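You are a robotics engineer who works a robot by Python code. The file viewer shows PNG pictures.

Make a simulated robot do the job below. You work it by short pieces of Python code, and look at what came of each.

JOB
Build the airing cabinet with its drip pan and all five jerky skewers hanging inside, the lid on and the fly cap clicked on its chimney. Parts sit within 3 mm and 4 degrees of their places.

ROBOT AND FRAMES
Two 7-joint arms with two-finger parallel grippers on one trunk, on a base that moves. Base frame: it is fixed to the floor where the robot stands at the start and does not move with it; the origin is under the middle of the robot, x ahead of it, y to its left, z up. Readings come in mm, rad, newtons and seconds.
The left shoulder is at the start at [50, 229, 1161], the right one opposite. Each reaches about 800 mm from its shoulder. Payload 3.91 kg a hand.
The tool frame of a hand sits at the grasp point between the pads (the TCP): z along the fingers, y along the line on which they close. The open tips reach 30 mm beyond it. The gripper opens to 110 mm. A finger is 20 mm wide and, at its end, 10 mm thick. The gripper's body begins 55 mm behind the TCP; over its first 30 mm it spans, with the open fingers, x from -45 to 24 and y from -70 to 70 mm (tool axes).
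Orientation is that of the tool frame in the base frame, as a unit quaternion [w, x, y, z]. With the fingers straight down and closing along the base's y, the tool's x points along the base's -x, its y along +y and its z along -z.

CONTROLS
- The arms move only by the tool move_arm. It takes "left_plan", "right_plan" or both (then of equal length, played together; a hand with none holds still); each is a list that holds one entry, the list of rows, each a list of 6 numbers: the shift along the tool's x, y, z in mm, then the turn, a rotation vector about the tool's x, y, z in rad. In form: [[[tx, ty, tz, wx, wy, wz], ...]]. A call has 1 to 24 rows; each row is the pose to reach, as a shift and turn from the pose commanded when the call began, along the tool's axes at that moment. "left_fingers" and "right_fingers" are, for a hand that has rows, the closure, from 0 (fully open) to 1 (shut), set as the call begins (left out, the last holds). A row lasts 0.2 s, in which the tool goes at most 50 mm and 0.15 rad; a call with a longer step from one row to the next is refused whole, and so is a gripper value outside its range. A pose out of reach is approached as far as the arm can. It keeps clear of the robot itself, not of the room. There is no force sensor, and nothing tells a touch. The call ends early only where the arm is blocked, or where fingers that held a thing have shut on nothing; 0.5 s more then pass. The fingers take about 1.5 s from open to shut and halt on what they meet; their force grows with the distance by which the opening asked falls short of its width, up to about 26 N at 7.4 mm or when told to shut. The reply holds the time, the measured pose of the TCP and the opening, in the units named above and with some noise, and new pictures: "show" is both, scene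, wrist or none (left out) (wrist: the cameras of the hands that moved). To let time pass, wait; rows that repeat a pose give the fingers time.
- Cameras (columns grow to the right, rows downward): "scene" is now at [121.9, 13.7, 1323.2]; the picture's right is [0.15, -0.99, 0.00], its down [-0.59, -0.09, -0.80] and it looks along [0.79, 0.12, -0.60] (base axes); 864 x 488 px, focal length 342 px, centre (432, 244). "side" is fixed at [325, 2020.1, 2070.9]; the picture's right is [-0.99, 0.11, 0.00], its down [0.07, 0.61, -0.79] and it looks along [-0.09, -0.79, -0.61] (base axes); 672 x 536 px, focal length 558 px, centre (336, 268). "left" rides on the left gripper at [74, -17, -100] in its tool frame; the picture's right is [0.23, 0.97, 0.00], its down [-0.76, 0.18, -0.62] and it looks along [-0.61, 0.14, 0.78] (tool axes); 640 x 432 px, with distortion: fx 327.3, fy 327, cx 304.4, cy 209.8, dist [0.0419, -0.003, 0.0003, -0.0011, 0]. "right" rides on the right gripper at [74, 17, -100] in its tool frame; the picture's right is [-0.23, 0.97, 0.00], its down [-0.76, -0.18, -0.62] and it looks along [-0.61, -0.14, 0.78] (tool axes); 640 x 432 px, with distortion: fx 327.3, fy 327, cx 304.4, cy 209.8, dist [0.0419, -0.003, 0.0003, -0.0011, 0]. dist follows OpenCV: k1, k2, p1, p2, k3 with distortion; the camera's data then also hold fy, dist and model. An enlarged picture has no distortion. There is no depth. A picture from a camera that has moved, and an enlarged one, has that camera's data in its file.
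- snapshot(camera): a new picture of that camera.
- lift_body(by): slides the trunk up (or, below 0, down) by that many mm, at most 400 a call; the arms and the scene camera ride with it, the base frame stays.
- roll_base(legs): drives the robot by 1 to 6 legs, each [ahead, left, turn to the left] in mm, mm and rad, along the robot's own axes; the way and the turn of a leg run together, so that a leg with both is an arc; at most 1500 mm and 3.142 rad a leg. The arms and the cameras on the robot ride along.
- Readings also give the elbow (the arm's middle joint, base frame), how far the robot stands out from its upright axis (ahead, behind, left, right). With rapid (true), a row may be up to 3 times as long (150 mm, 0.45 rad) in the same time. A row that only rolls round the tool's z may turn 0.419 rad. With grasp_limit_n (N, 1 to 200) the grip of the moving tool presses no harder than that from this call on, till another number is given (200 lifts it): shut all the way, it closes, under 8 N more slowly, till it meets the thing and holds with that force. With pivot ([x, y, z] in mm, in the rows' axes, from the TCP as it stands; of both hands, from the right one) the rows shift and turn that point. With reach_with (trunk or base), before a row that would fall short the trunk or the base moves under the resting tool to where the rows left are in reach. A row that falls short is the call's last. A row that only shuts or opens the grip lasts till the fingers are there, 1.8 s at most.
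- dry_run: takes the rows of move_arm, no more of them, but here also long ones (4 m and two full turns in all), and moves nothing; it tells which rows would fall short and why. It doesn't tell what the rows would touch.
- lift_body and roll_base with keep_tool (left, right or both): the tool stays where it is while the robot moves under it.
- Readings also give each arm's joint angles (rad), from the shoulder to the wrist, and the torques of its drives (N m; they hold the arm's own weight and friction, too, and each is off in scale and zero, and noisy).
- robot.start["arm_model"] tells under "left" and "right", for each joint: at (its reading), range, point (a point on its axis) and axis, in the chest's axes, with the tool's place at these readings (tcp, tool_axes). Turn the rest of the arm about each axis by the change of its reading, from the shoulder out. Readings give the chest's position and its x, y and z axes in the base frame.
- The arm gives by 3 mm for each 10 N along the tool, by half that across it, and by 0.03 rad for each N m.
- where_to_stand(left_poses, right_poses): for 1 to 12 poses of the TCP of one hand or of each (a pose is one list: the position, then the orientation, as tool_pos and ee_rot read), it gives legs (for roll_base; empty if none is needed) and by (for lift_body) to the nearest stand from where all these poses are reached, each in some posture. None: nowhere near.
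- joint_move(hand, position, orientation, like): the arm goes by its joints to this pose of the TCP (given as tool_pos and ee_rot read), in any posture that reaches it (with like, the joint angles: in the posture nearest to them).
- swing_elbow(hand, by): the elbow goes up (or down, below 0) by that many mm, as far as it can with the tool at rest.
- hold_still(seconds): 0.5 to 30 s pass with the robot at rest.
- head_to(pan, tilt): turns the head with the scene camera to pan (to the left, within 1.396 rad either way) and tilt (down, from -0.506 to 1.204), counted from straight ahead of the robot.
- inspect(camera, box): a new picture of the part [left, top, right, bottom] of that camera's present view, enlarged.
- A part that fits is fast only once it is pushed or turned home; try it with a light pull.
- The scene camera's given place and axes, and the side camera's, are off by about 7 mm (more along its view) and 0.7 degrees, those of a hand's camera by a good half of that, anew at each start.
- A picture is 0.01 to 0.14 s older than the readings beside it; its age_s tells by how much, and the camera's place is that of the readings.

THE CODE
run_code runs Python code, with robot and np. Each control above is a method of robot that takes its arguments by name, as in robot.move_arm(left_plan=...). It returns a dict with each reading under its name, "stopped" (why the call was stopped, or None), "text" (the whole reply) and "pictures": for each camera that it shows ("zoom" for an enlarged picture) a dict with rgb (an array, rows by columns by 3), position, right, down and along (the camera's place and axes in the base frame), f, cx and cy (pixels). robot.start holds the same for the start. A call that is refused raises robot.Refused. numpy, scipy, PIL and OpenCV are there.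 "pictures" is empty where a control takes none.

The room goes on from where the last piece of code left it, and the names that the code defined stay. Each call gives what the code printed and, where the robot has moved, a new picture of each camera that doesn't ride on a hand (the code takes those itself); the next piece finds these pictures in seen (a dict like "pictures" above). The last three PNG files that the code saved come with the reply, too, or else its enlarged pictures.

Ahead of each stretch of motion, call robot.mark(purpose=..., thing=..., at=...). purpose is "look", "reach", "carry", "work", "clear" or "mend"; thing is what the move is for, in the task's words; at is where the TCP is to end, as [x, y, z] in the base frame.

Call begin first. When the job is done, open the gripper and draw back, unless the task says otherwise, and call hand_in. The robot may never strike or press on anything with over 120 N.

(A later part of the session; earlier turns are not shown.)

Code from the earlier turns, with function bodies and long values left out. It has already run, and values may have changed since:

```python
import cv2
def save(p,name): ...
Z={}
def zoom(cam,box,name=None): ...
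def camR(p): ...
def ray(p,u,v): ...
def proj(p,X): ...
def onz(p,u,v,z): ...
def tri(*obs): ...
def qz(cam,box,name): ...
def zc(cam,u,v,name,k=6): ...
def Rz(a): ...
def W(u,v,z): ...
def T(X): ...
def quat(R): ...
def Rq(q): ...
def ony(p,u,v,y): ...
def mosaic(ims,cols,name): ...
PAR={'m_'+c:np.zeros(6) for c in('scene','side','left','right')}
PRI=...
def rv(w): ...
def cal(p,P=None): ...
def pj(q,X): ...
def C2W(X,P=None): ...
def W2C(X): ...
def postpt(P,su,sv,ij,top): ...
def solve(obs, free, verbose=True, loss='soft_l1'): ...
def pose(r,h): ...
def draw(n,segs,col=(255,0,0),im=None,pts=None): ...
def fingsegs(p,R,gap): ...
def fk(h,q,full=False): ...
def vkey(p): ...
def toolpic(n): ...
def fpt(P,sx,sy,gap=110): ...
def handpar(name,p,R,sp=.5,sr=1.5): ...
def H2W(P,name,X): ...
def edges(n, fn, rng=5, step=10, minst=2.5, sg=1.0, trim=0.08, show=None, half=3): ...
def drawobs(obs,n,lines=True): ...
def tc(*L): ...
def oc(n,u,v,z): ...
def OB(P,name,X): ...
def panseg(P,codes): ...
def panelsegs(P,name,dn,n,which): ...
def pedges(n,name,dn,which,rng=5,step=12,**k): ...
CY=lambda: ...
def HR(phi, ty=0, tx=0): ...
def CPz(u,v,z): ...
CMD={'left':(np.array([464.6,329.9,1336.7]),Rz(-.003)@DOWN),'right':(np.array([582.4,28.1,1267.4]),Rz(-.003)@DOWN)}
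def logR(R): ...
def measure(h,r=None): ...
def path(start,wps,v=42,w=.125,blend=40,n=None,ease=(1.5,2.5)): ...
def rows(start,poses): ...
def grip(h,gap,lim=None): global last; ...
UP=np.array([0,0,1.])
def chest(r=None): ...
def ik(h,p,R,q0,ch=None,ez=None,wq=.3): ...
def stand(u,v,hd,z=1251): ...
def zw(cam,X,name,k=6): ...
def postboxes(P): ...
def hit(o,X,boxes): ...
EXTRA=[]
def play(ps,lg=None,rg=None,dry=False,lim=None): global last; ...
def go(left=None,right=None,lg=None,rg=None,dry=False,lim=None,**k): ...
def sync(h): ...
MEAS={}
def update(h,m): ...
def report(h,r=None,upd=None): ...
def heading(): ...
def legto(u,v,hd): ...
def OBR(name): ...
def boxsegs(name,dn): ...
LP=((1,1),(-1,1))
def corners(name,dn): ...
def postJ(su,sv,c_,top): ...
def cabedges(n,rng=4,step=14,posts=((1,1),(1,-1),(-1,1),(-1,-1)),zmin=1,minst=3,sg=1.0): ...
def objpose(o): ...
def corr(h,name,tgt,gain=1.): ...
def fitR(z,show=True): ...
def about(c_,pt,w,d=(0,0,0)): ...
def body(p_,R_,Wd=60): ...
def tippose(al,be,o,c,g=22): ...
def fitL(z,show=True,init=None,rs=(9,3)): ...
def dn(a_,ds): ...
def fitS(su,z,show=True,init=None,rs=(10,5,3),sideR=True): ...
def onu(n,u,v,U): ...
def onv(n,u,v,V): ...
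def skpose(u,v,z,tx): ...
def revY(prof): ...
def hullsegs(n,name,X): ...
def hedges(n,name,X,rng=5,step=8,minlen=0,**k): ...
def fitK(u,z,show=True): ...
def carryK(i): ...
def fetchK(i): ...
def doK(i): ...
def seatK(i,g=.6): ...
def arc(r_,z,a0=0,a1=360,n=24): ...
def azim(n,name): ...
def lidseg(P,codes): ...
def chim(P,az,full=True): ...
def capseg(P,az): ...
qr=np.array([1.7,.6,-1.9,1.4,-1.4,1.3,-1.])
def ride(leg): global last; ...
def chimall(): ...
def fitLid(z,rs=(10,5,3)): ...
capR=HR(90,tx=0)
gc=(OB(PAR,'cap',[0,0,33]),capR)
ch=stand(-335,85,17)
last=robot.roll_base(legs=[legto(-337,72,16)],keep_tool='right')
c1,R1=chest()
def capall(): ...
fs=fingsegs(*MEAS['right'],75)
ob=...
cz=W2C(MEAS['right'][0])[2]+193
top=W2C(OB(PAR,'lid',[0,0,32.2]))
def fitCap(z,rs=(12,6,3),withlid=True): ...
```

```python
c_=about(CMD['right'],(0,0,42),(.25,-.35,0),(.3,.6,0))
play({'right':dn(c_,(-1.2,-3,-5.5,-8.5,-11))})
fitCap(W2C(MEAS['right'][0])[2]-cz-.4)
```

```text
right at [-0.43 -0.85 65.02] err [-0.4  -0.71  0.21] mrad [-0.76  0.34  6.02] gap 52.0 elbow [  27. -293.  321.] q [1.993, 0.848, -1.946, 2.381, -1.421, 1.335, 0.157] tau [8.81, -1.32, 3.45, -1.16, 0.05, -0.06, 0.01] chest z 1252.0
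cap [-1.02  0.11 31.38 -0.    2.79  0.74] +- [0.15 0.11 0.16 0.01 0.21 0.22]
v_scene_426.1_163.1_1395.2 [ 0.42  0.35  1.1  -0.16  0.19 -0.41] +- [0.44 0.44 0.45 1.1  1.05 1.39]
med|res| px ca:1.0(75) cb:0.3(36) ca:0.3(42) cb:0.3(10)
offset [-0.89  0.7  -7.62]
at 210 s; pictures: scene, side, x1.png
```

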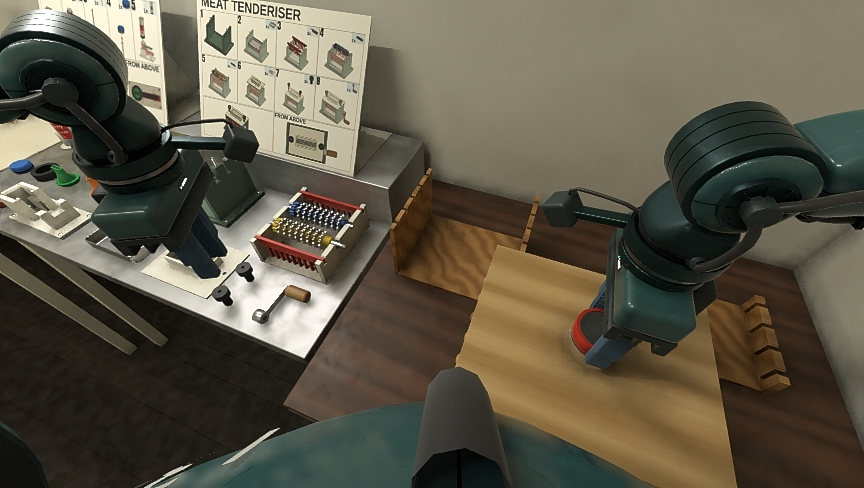

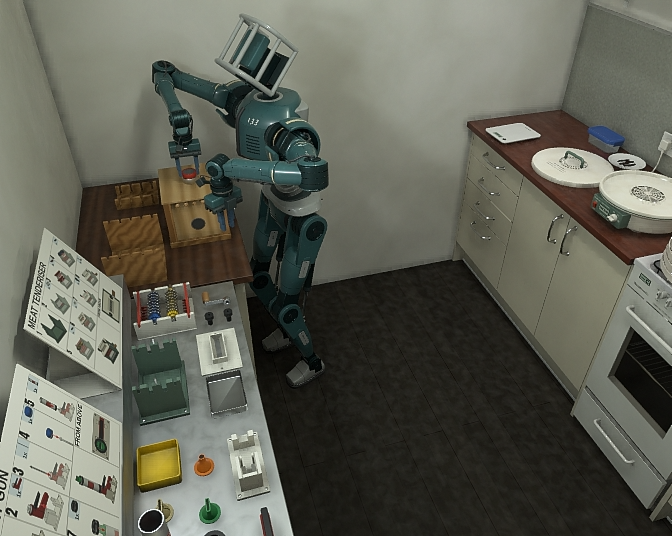

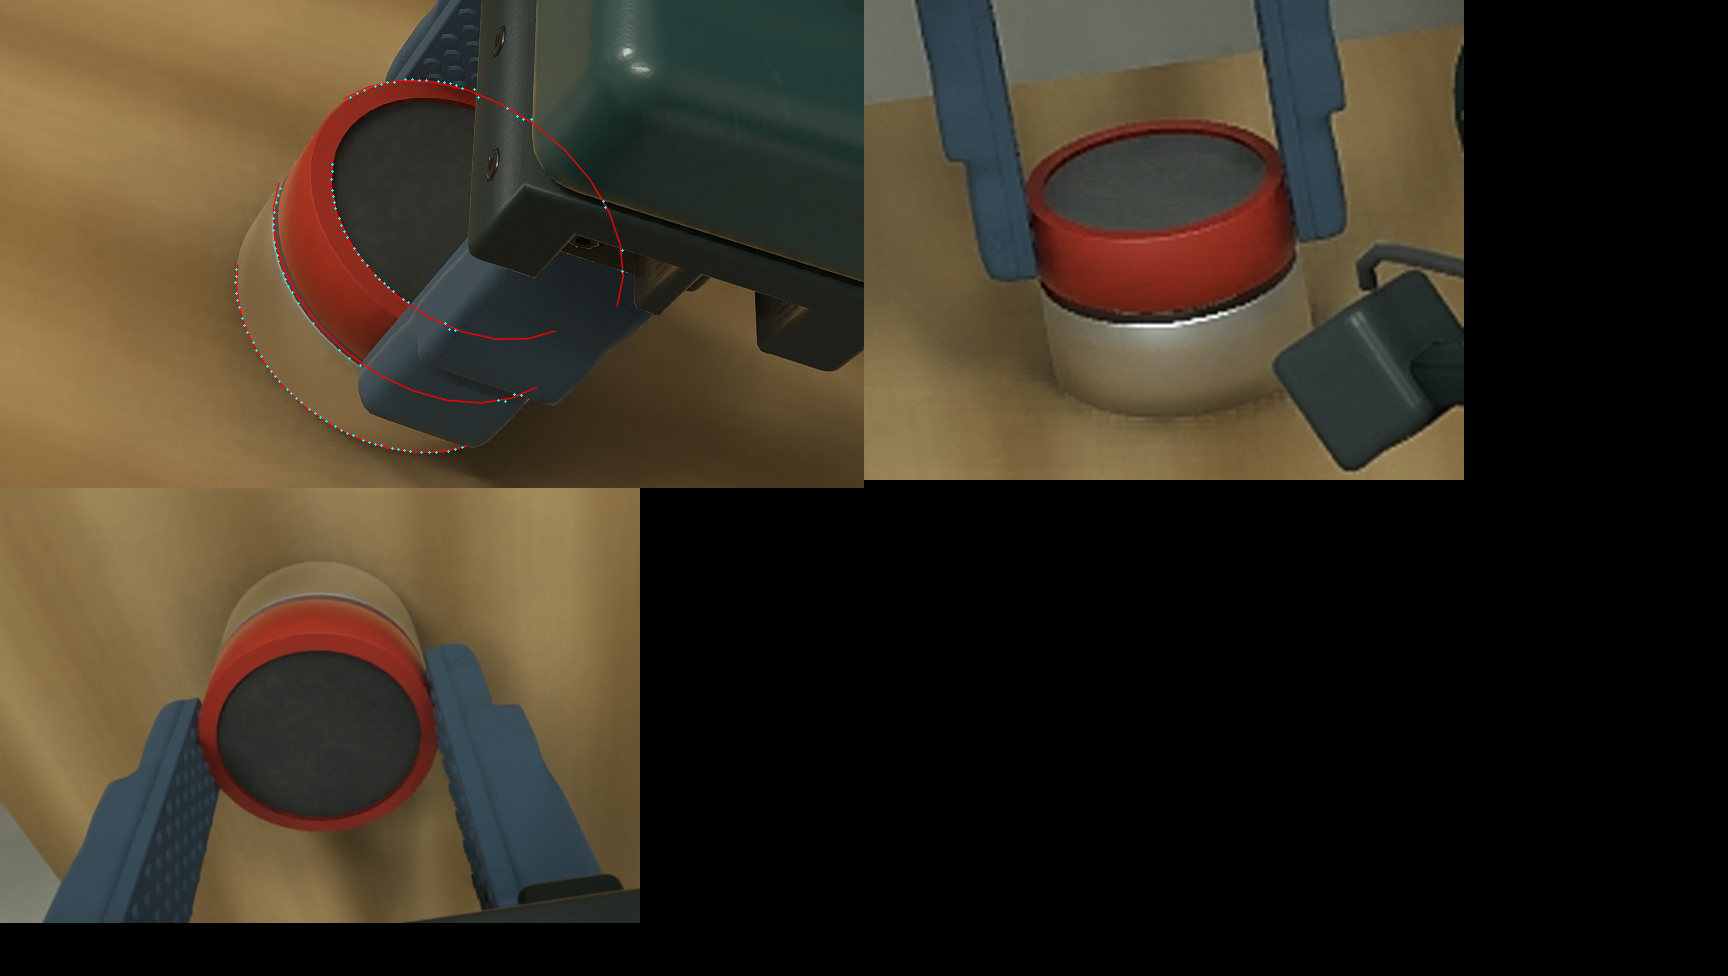

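```python
c_=CMD['right'];cap0=c_;cc0=Z['cc']['rgb'].copy()
robot.mark(purpose='work',thing='fly cap',at=list(map(float,c_[0]-UP*3)))
play({'right':dn(c_,(-2.5,-5,-7.5,-10,-11.5))})
fitCap(29,rs=(8,5,3))
```

```text
right at [-0.15 -0.37 62.78] err [-0.12 -0.24  9.47] mrad [-2.6  -0.63  5.5 ] gap 52.0 elbow [  27. -290.  316.] q [1.984, 0.846, -1.95, 2.377, -1.431, 1.333, 0.157] tau [2.91, -1.38, -0.26, -0.1, -0.44, -0.28, 0.0] chest z 1252.7
cap [-0.31 -0.76 29.72 -0.   -0.67 -0.01] +- [0.12 0.1  0.15 0.01 0.23 0.22]
v_scene_424.6_162.7_1395.7 [ 0.17 -0.06  0.38  0.56 -0.16 -0.12] +- [0.44 0.44 0.41 1.1  1.04 1.39]
med|res| px ca:0.3(76) cb:0.3(36) ca:0.3(41) cb:0.5(9)
offset [-0.19 -0.17 -9.28]
at 211 s; pictures: scene, side, x1.png
```

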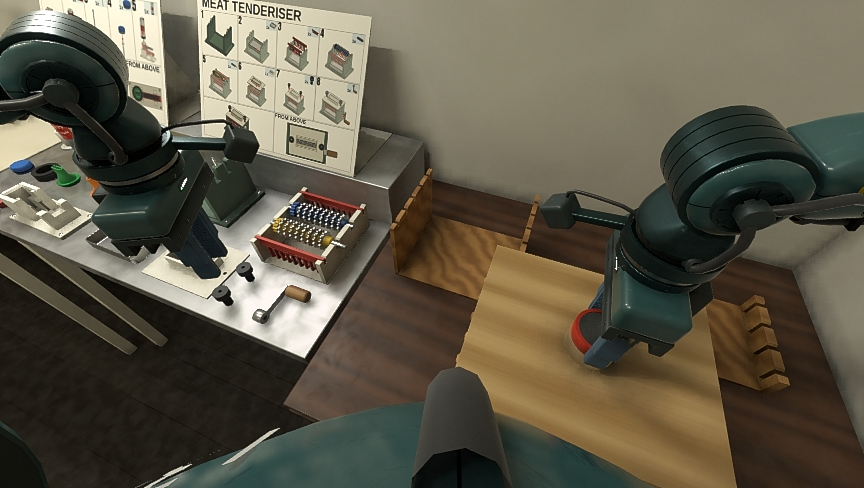

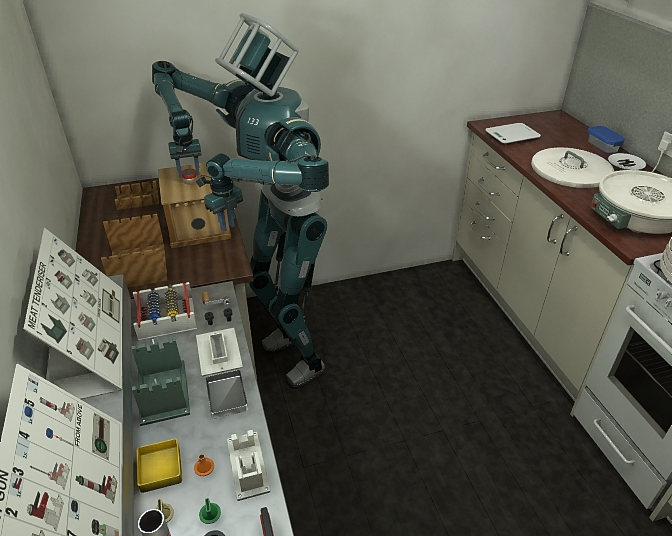

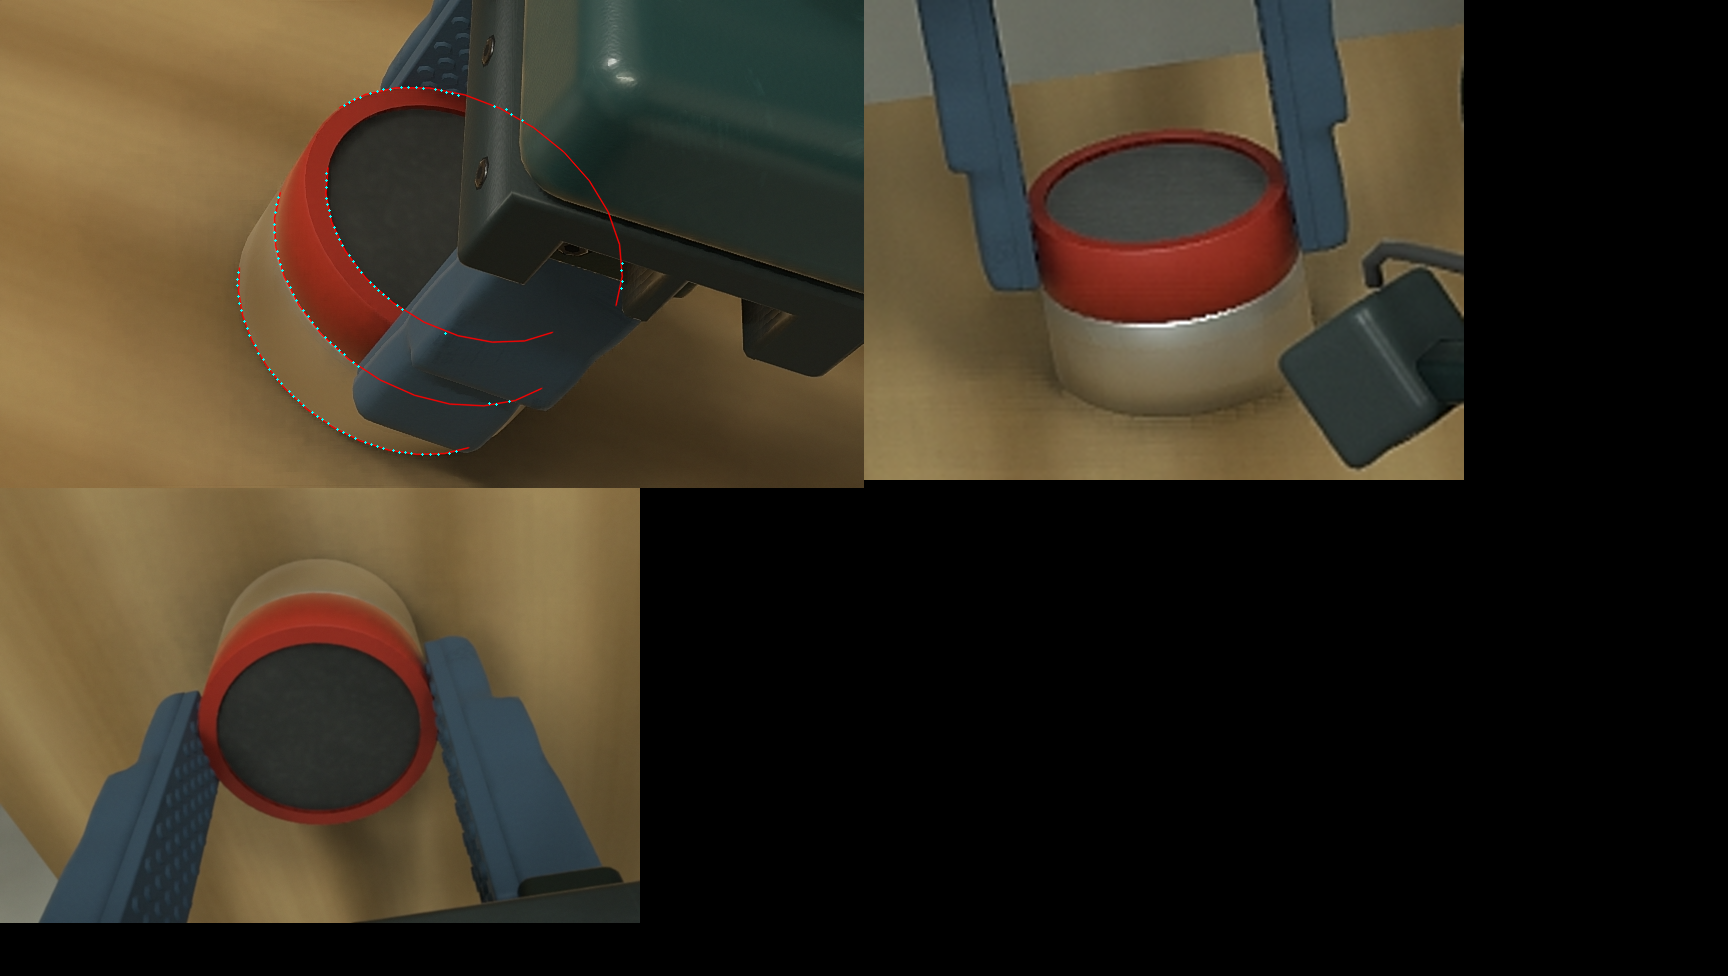

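```python
cb0=Z['cb']['rgb'].copy()
play({'right':dn(cap0,(-5,-1,1.8))})
zw('scene',CPz(0,0,35),'ca',6);zw('side',CPz(0,0,35),'cb',6);zw('right',CPz(0,0,35),'cc',1.8)
cr=lambda x:cv2.resize(x[200:480,130:430],None,fx=2.6,fy=2.6,interpolation=cv2.INTER_CUBIC)
mosaic([cr(cb0),cr(Z['cb']['rgb'])],2,'x1.png');mosaic(['cc'],1,'x2.png')
```

```text
right at [ 0.06 -0.63 64.71] err [ 0.09 -0.49 -1.9 ] mrad [-1.75  0.15  4.15] gap 52.0 elbow [  27. -293.  322.] q [2.005, 0.845, -1.96, 2.381, -1.419, 1.326, 0.155] tau [10.28, -0.95, 3.66, -1.91, -0.01, 0.07, -0.05] chest z 1251.1
at 212 s; pictures: scene, side, x1.png, x2.png
```

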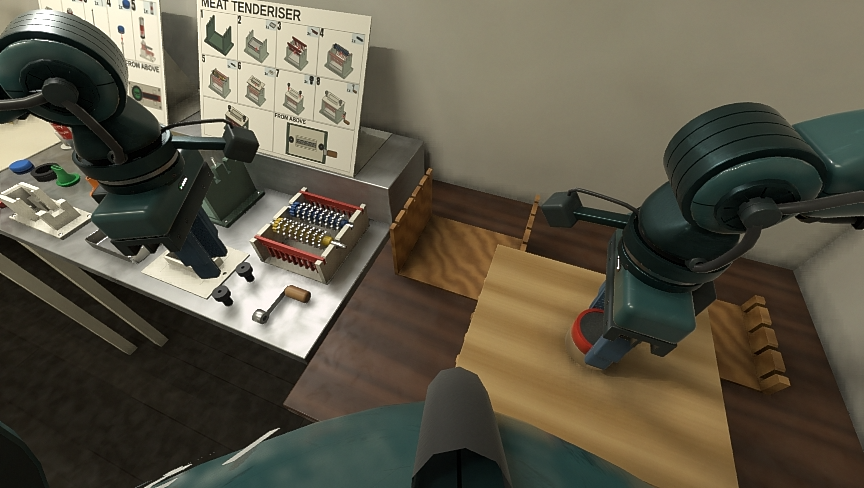

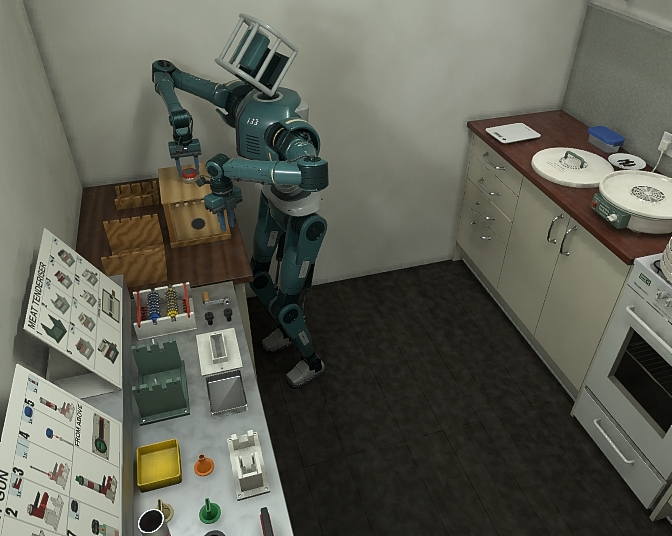

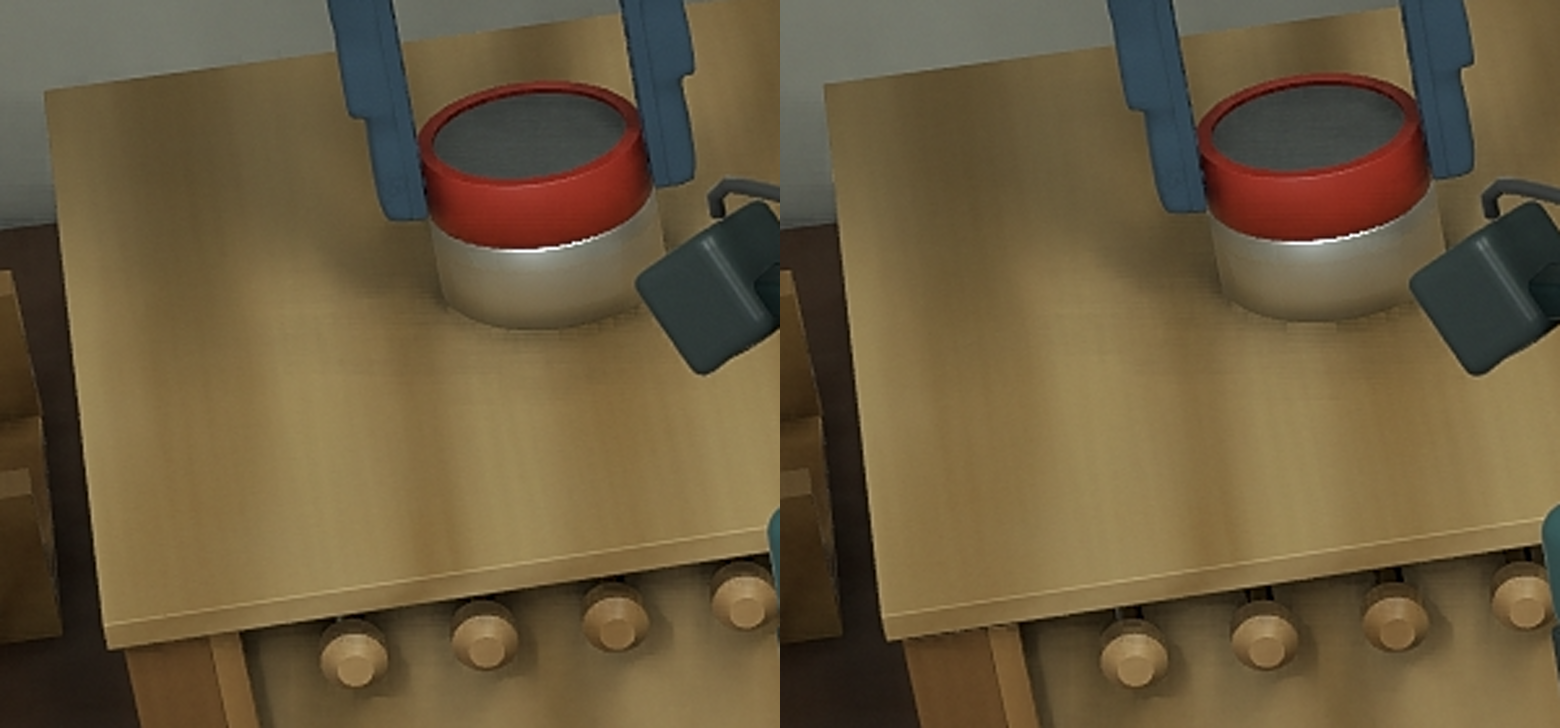

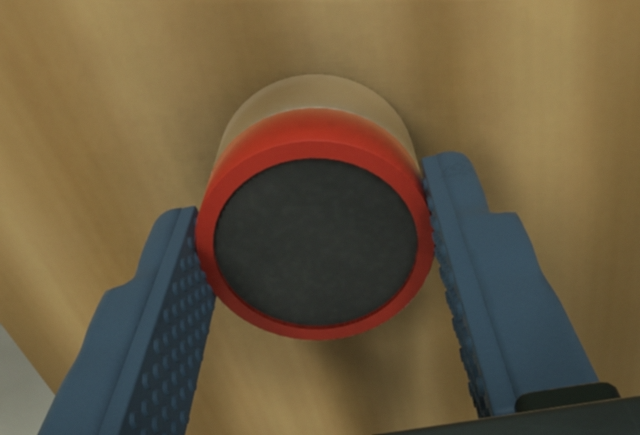

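```python
play({'right':dn(cap0,(-1,-3.5))})
robot.mark(purpose='clear',thing='fly cap',at=list(map(float,CPz(70,0,190))))
grip('right',76)
go(right=[(CPz(0,0,130),capR,35),(CPz(70,0,190),capR)],v=36)
zw('scene',CPz(0,0,35),'ca',6);zw('side',CPz(0,30,-40),'cb',5);zw('scene',CPz(0,0,0),'sF',1.8);zw('right',CPz(0,0,10),'cc',1)
PRI['lid']=(PAR['lid'].copy(),np.array([3,3,1.5,1,.5,.5]));PRI['cap']=(PAR['cap'].copy(),np.array([3,3,2,.01,1.5,1.5]))
for rng in(5,3):
    ob=[edges(n,lambda P,c_=c_:lidseg(P,c_),2.5,14,minst=2) for n,c_ in(('cb',['ft','rt','lb']),('sF',['ft','rt','lt']))]
    ob+=[edges(n,lambda P,az=azim(n,'cap'):capseg(P,az),rng if n=='ca' else 2,6 if n=='ca' else 3,half=1,minst=2) for n in('ca','cb')]
    solve(ob,['lid','cap'],rng==3)
EXTRA[:]=[(np.array([-115,-135,0]),np.array([115,135,7])),(np.array([-101,-121,-169]),np.array([101,121,0]))]
mosaic([drawobs([cabedges('cb',2,14,LP)],'cb'),'sF'],2,'x1.png');zw('left',CPz(0,0,-80),'t1',1)
```

```text
right at [-0.35 -0.45 63.01] err [-0.32 -0.31  1.7 ] mrad [-1.87 -0.52  4.89] gap 52.0 elbow [  24. -292.  321.] q [1.998, 0.843, -1.965, 2.381, -1.428, 1.323, 0.159] tau [7.02, -1.38, 2.64, -1.62, -0.21, -0.11, -0.03] chest z 1251.4
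stopped None t 213.4
right at [-0.66 -0.27 60.79] err [-0.63 -0.13 -0.52] mrad [-1.59 -1.31  5.55] gap 76.2 elbow [  26. -290.  321.] q [1.995, 0.841, -1.969, 2.381, -1.435, 1.319, 0.162] tau [9.19, -0.94, 3.23, -1.19, -0.01, -0.01, 0.04] chest z 1251.2
7 rows: every row is in reach
right at [ 69.04  -1.35 192.79] err [-0.96 -1.35  2.79] mrad [-0.24  2.69  5.1 ] gap 76.2 elbow [   8. -296.  361.] q [2.175, 0.836, -1.789, 2.026, -1.108, 1.613, -0.152] tau [9.6, -1.59, 3.89, -2.35, -0.05, 0.0, 0.08] chest z 1250.8
lid [ 0.26 -0.55  7.1   0.09 -0.16  0.19] +- [0.22 0.65 0.37 0.12 0.06 0.15]
cap [ 0.07 -0.95 29.51 -0.    0.01 -0.18] +- [0.23 0.61 0.34 0.01 0.16 0.13]
med|res| px cb:0.2(42) sF:0.1(56) ca:0.3(147) cb:0.3(48)
at 215 s; pictures: scene, side, x1.png
```

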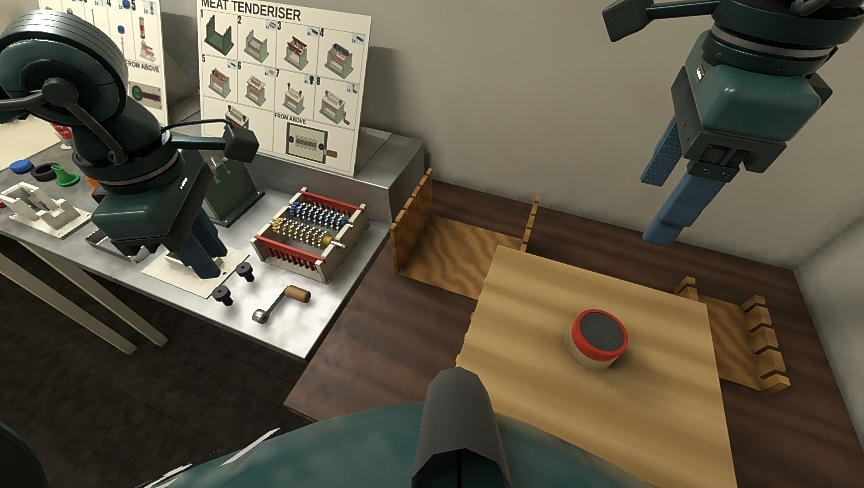

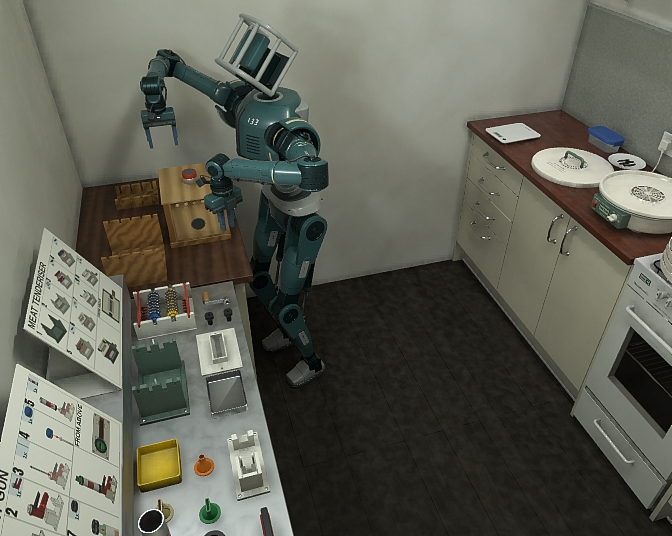

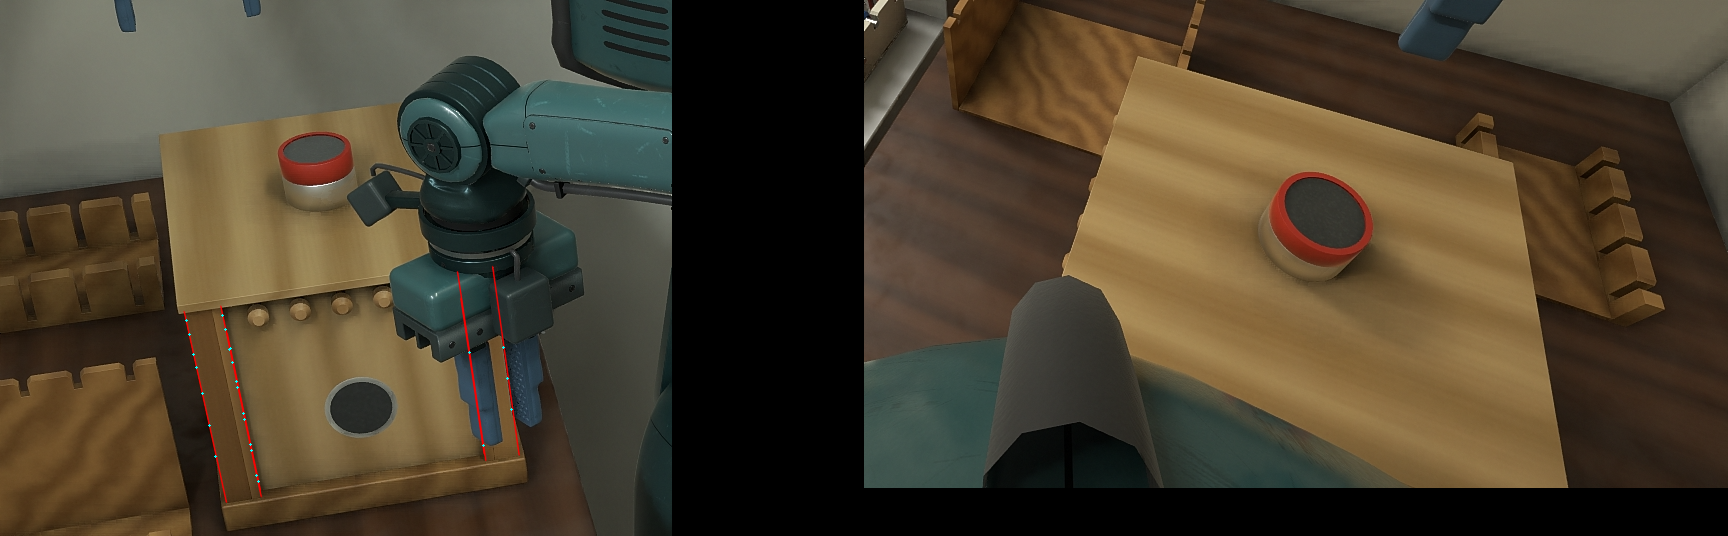

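```python
robot.mark(purpose='clear',thing='airing cabinet',at=list(map(float,CMD['right'][0])))
last=robot.move_arm(left_plan=[[[0.]*6]],right_plan=[[[0.]*6]],left_fingers=0.0,right_fingers=0.0);print(last['stopped'],last['left_finger_gap'],last['right_finger_gap'])
```

```text
None 109.9 109.9
at 217 s; pictures: scene, side
```

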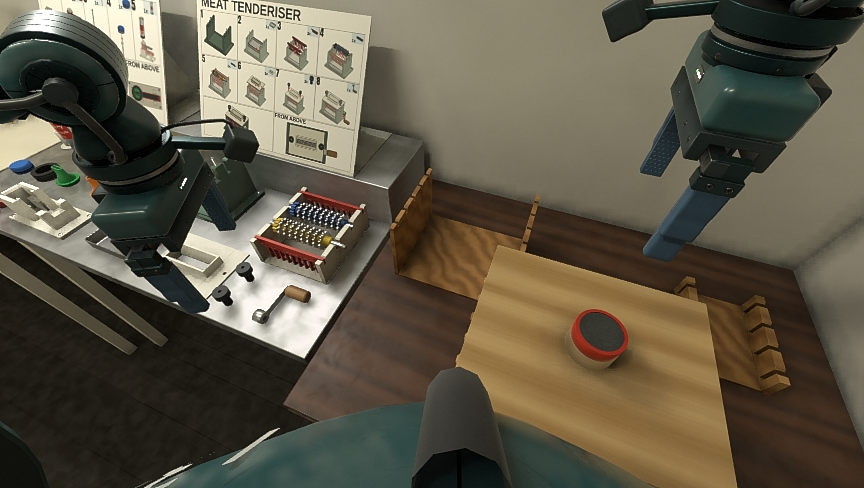

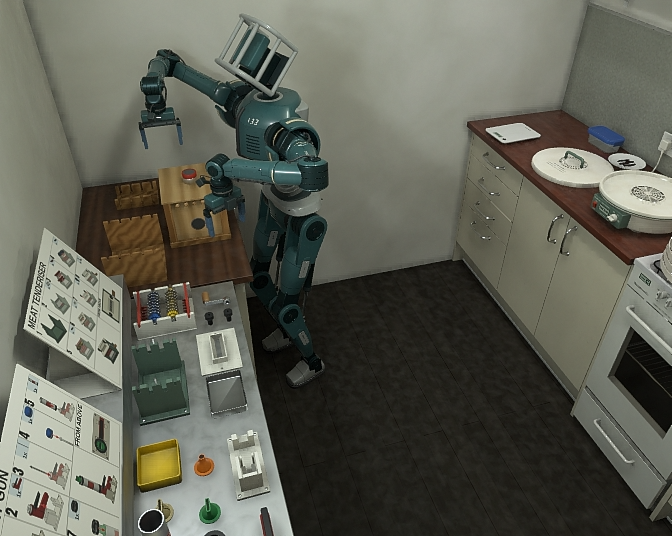

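Request:
hand_in()

```text
Handed in.
```

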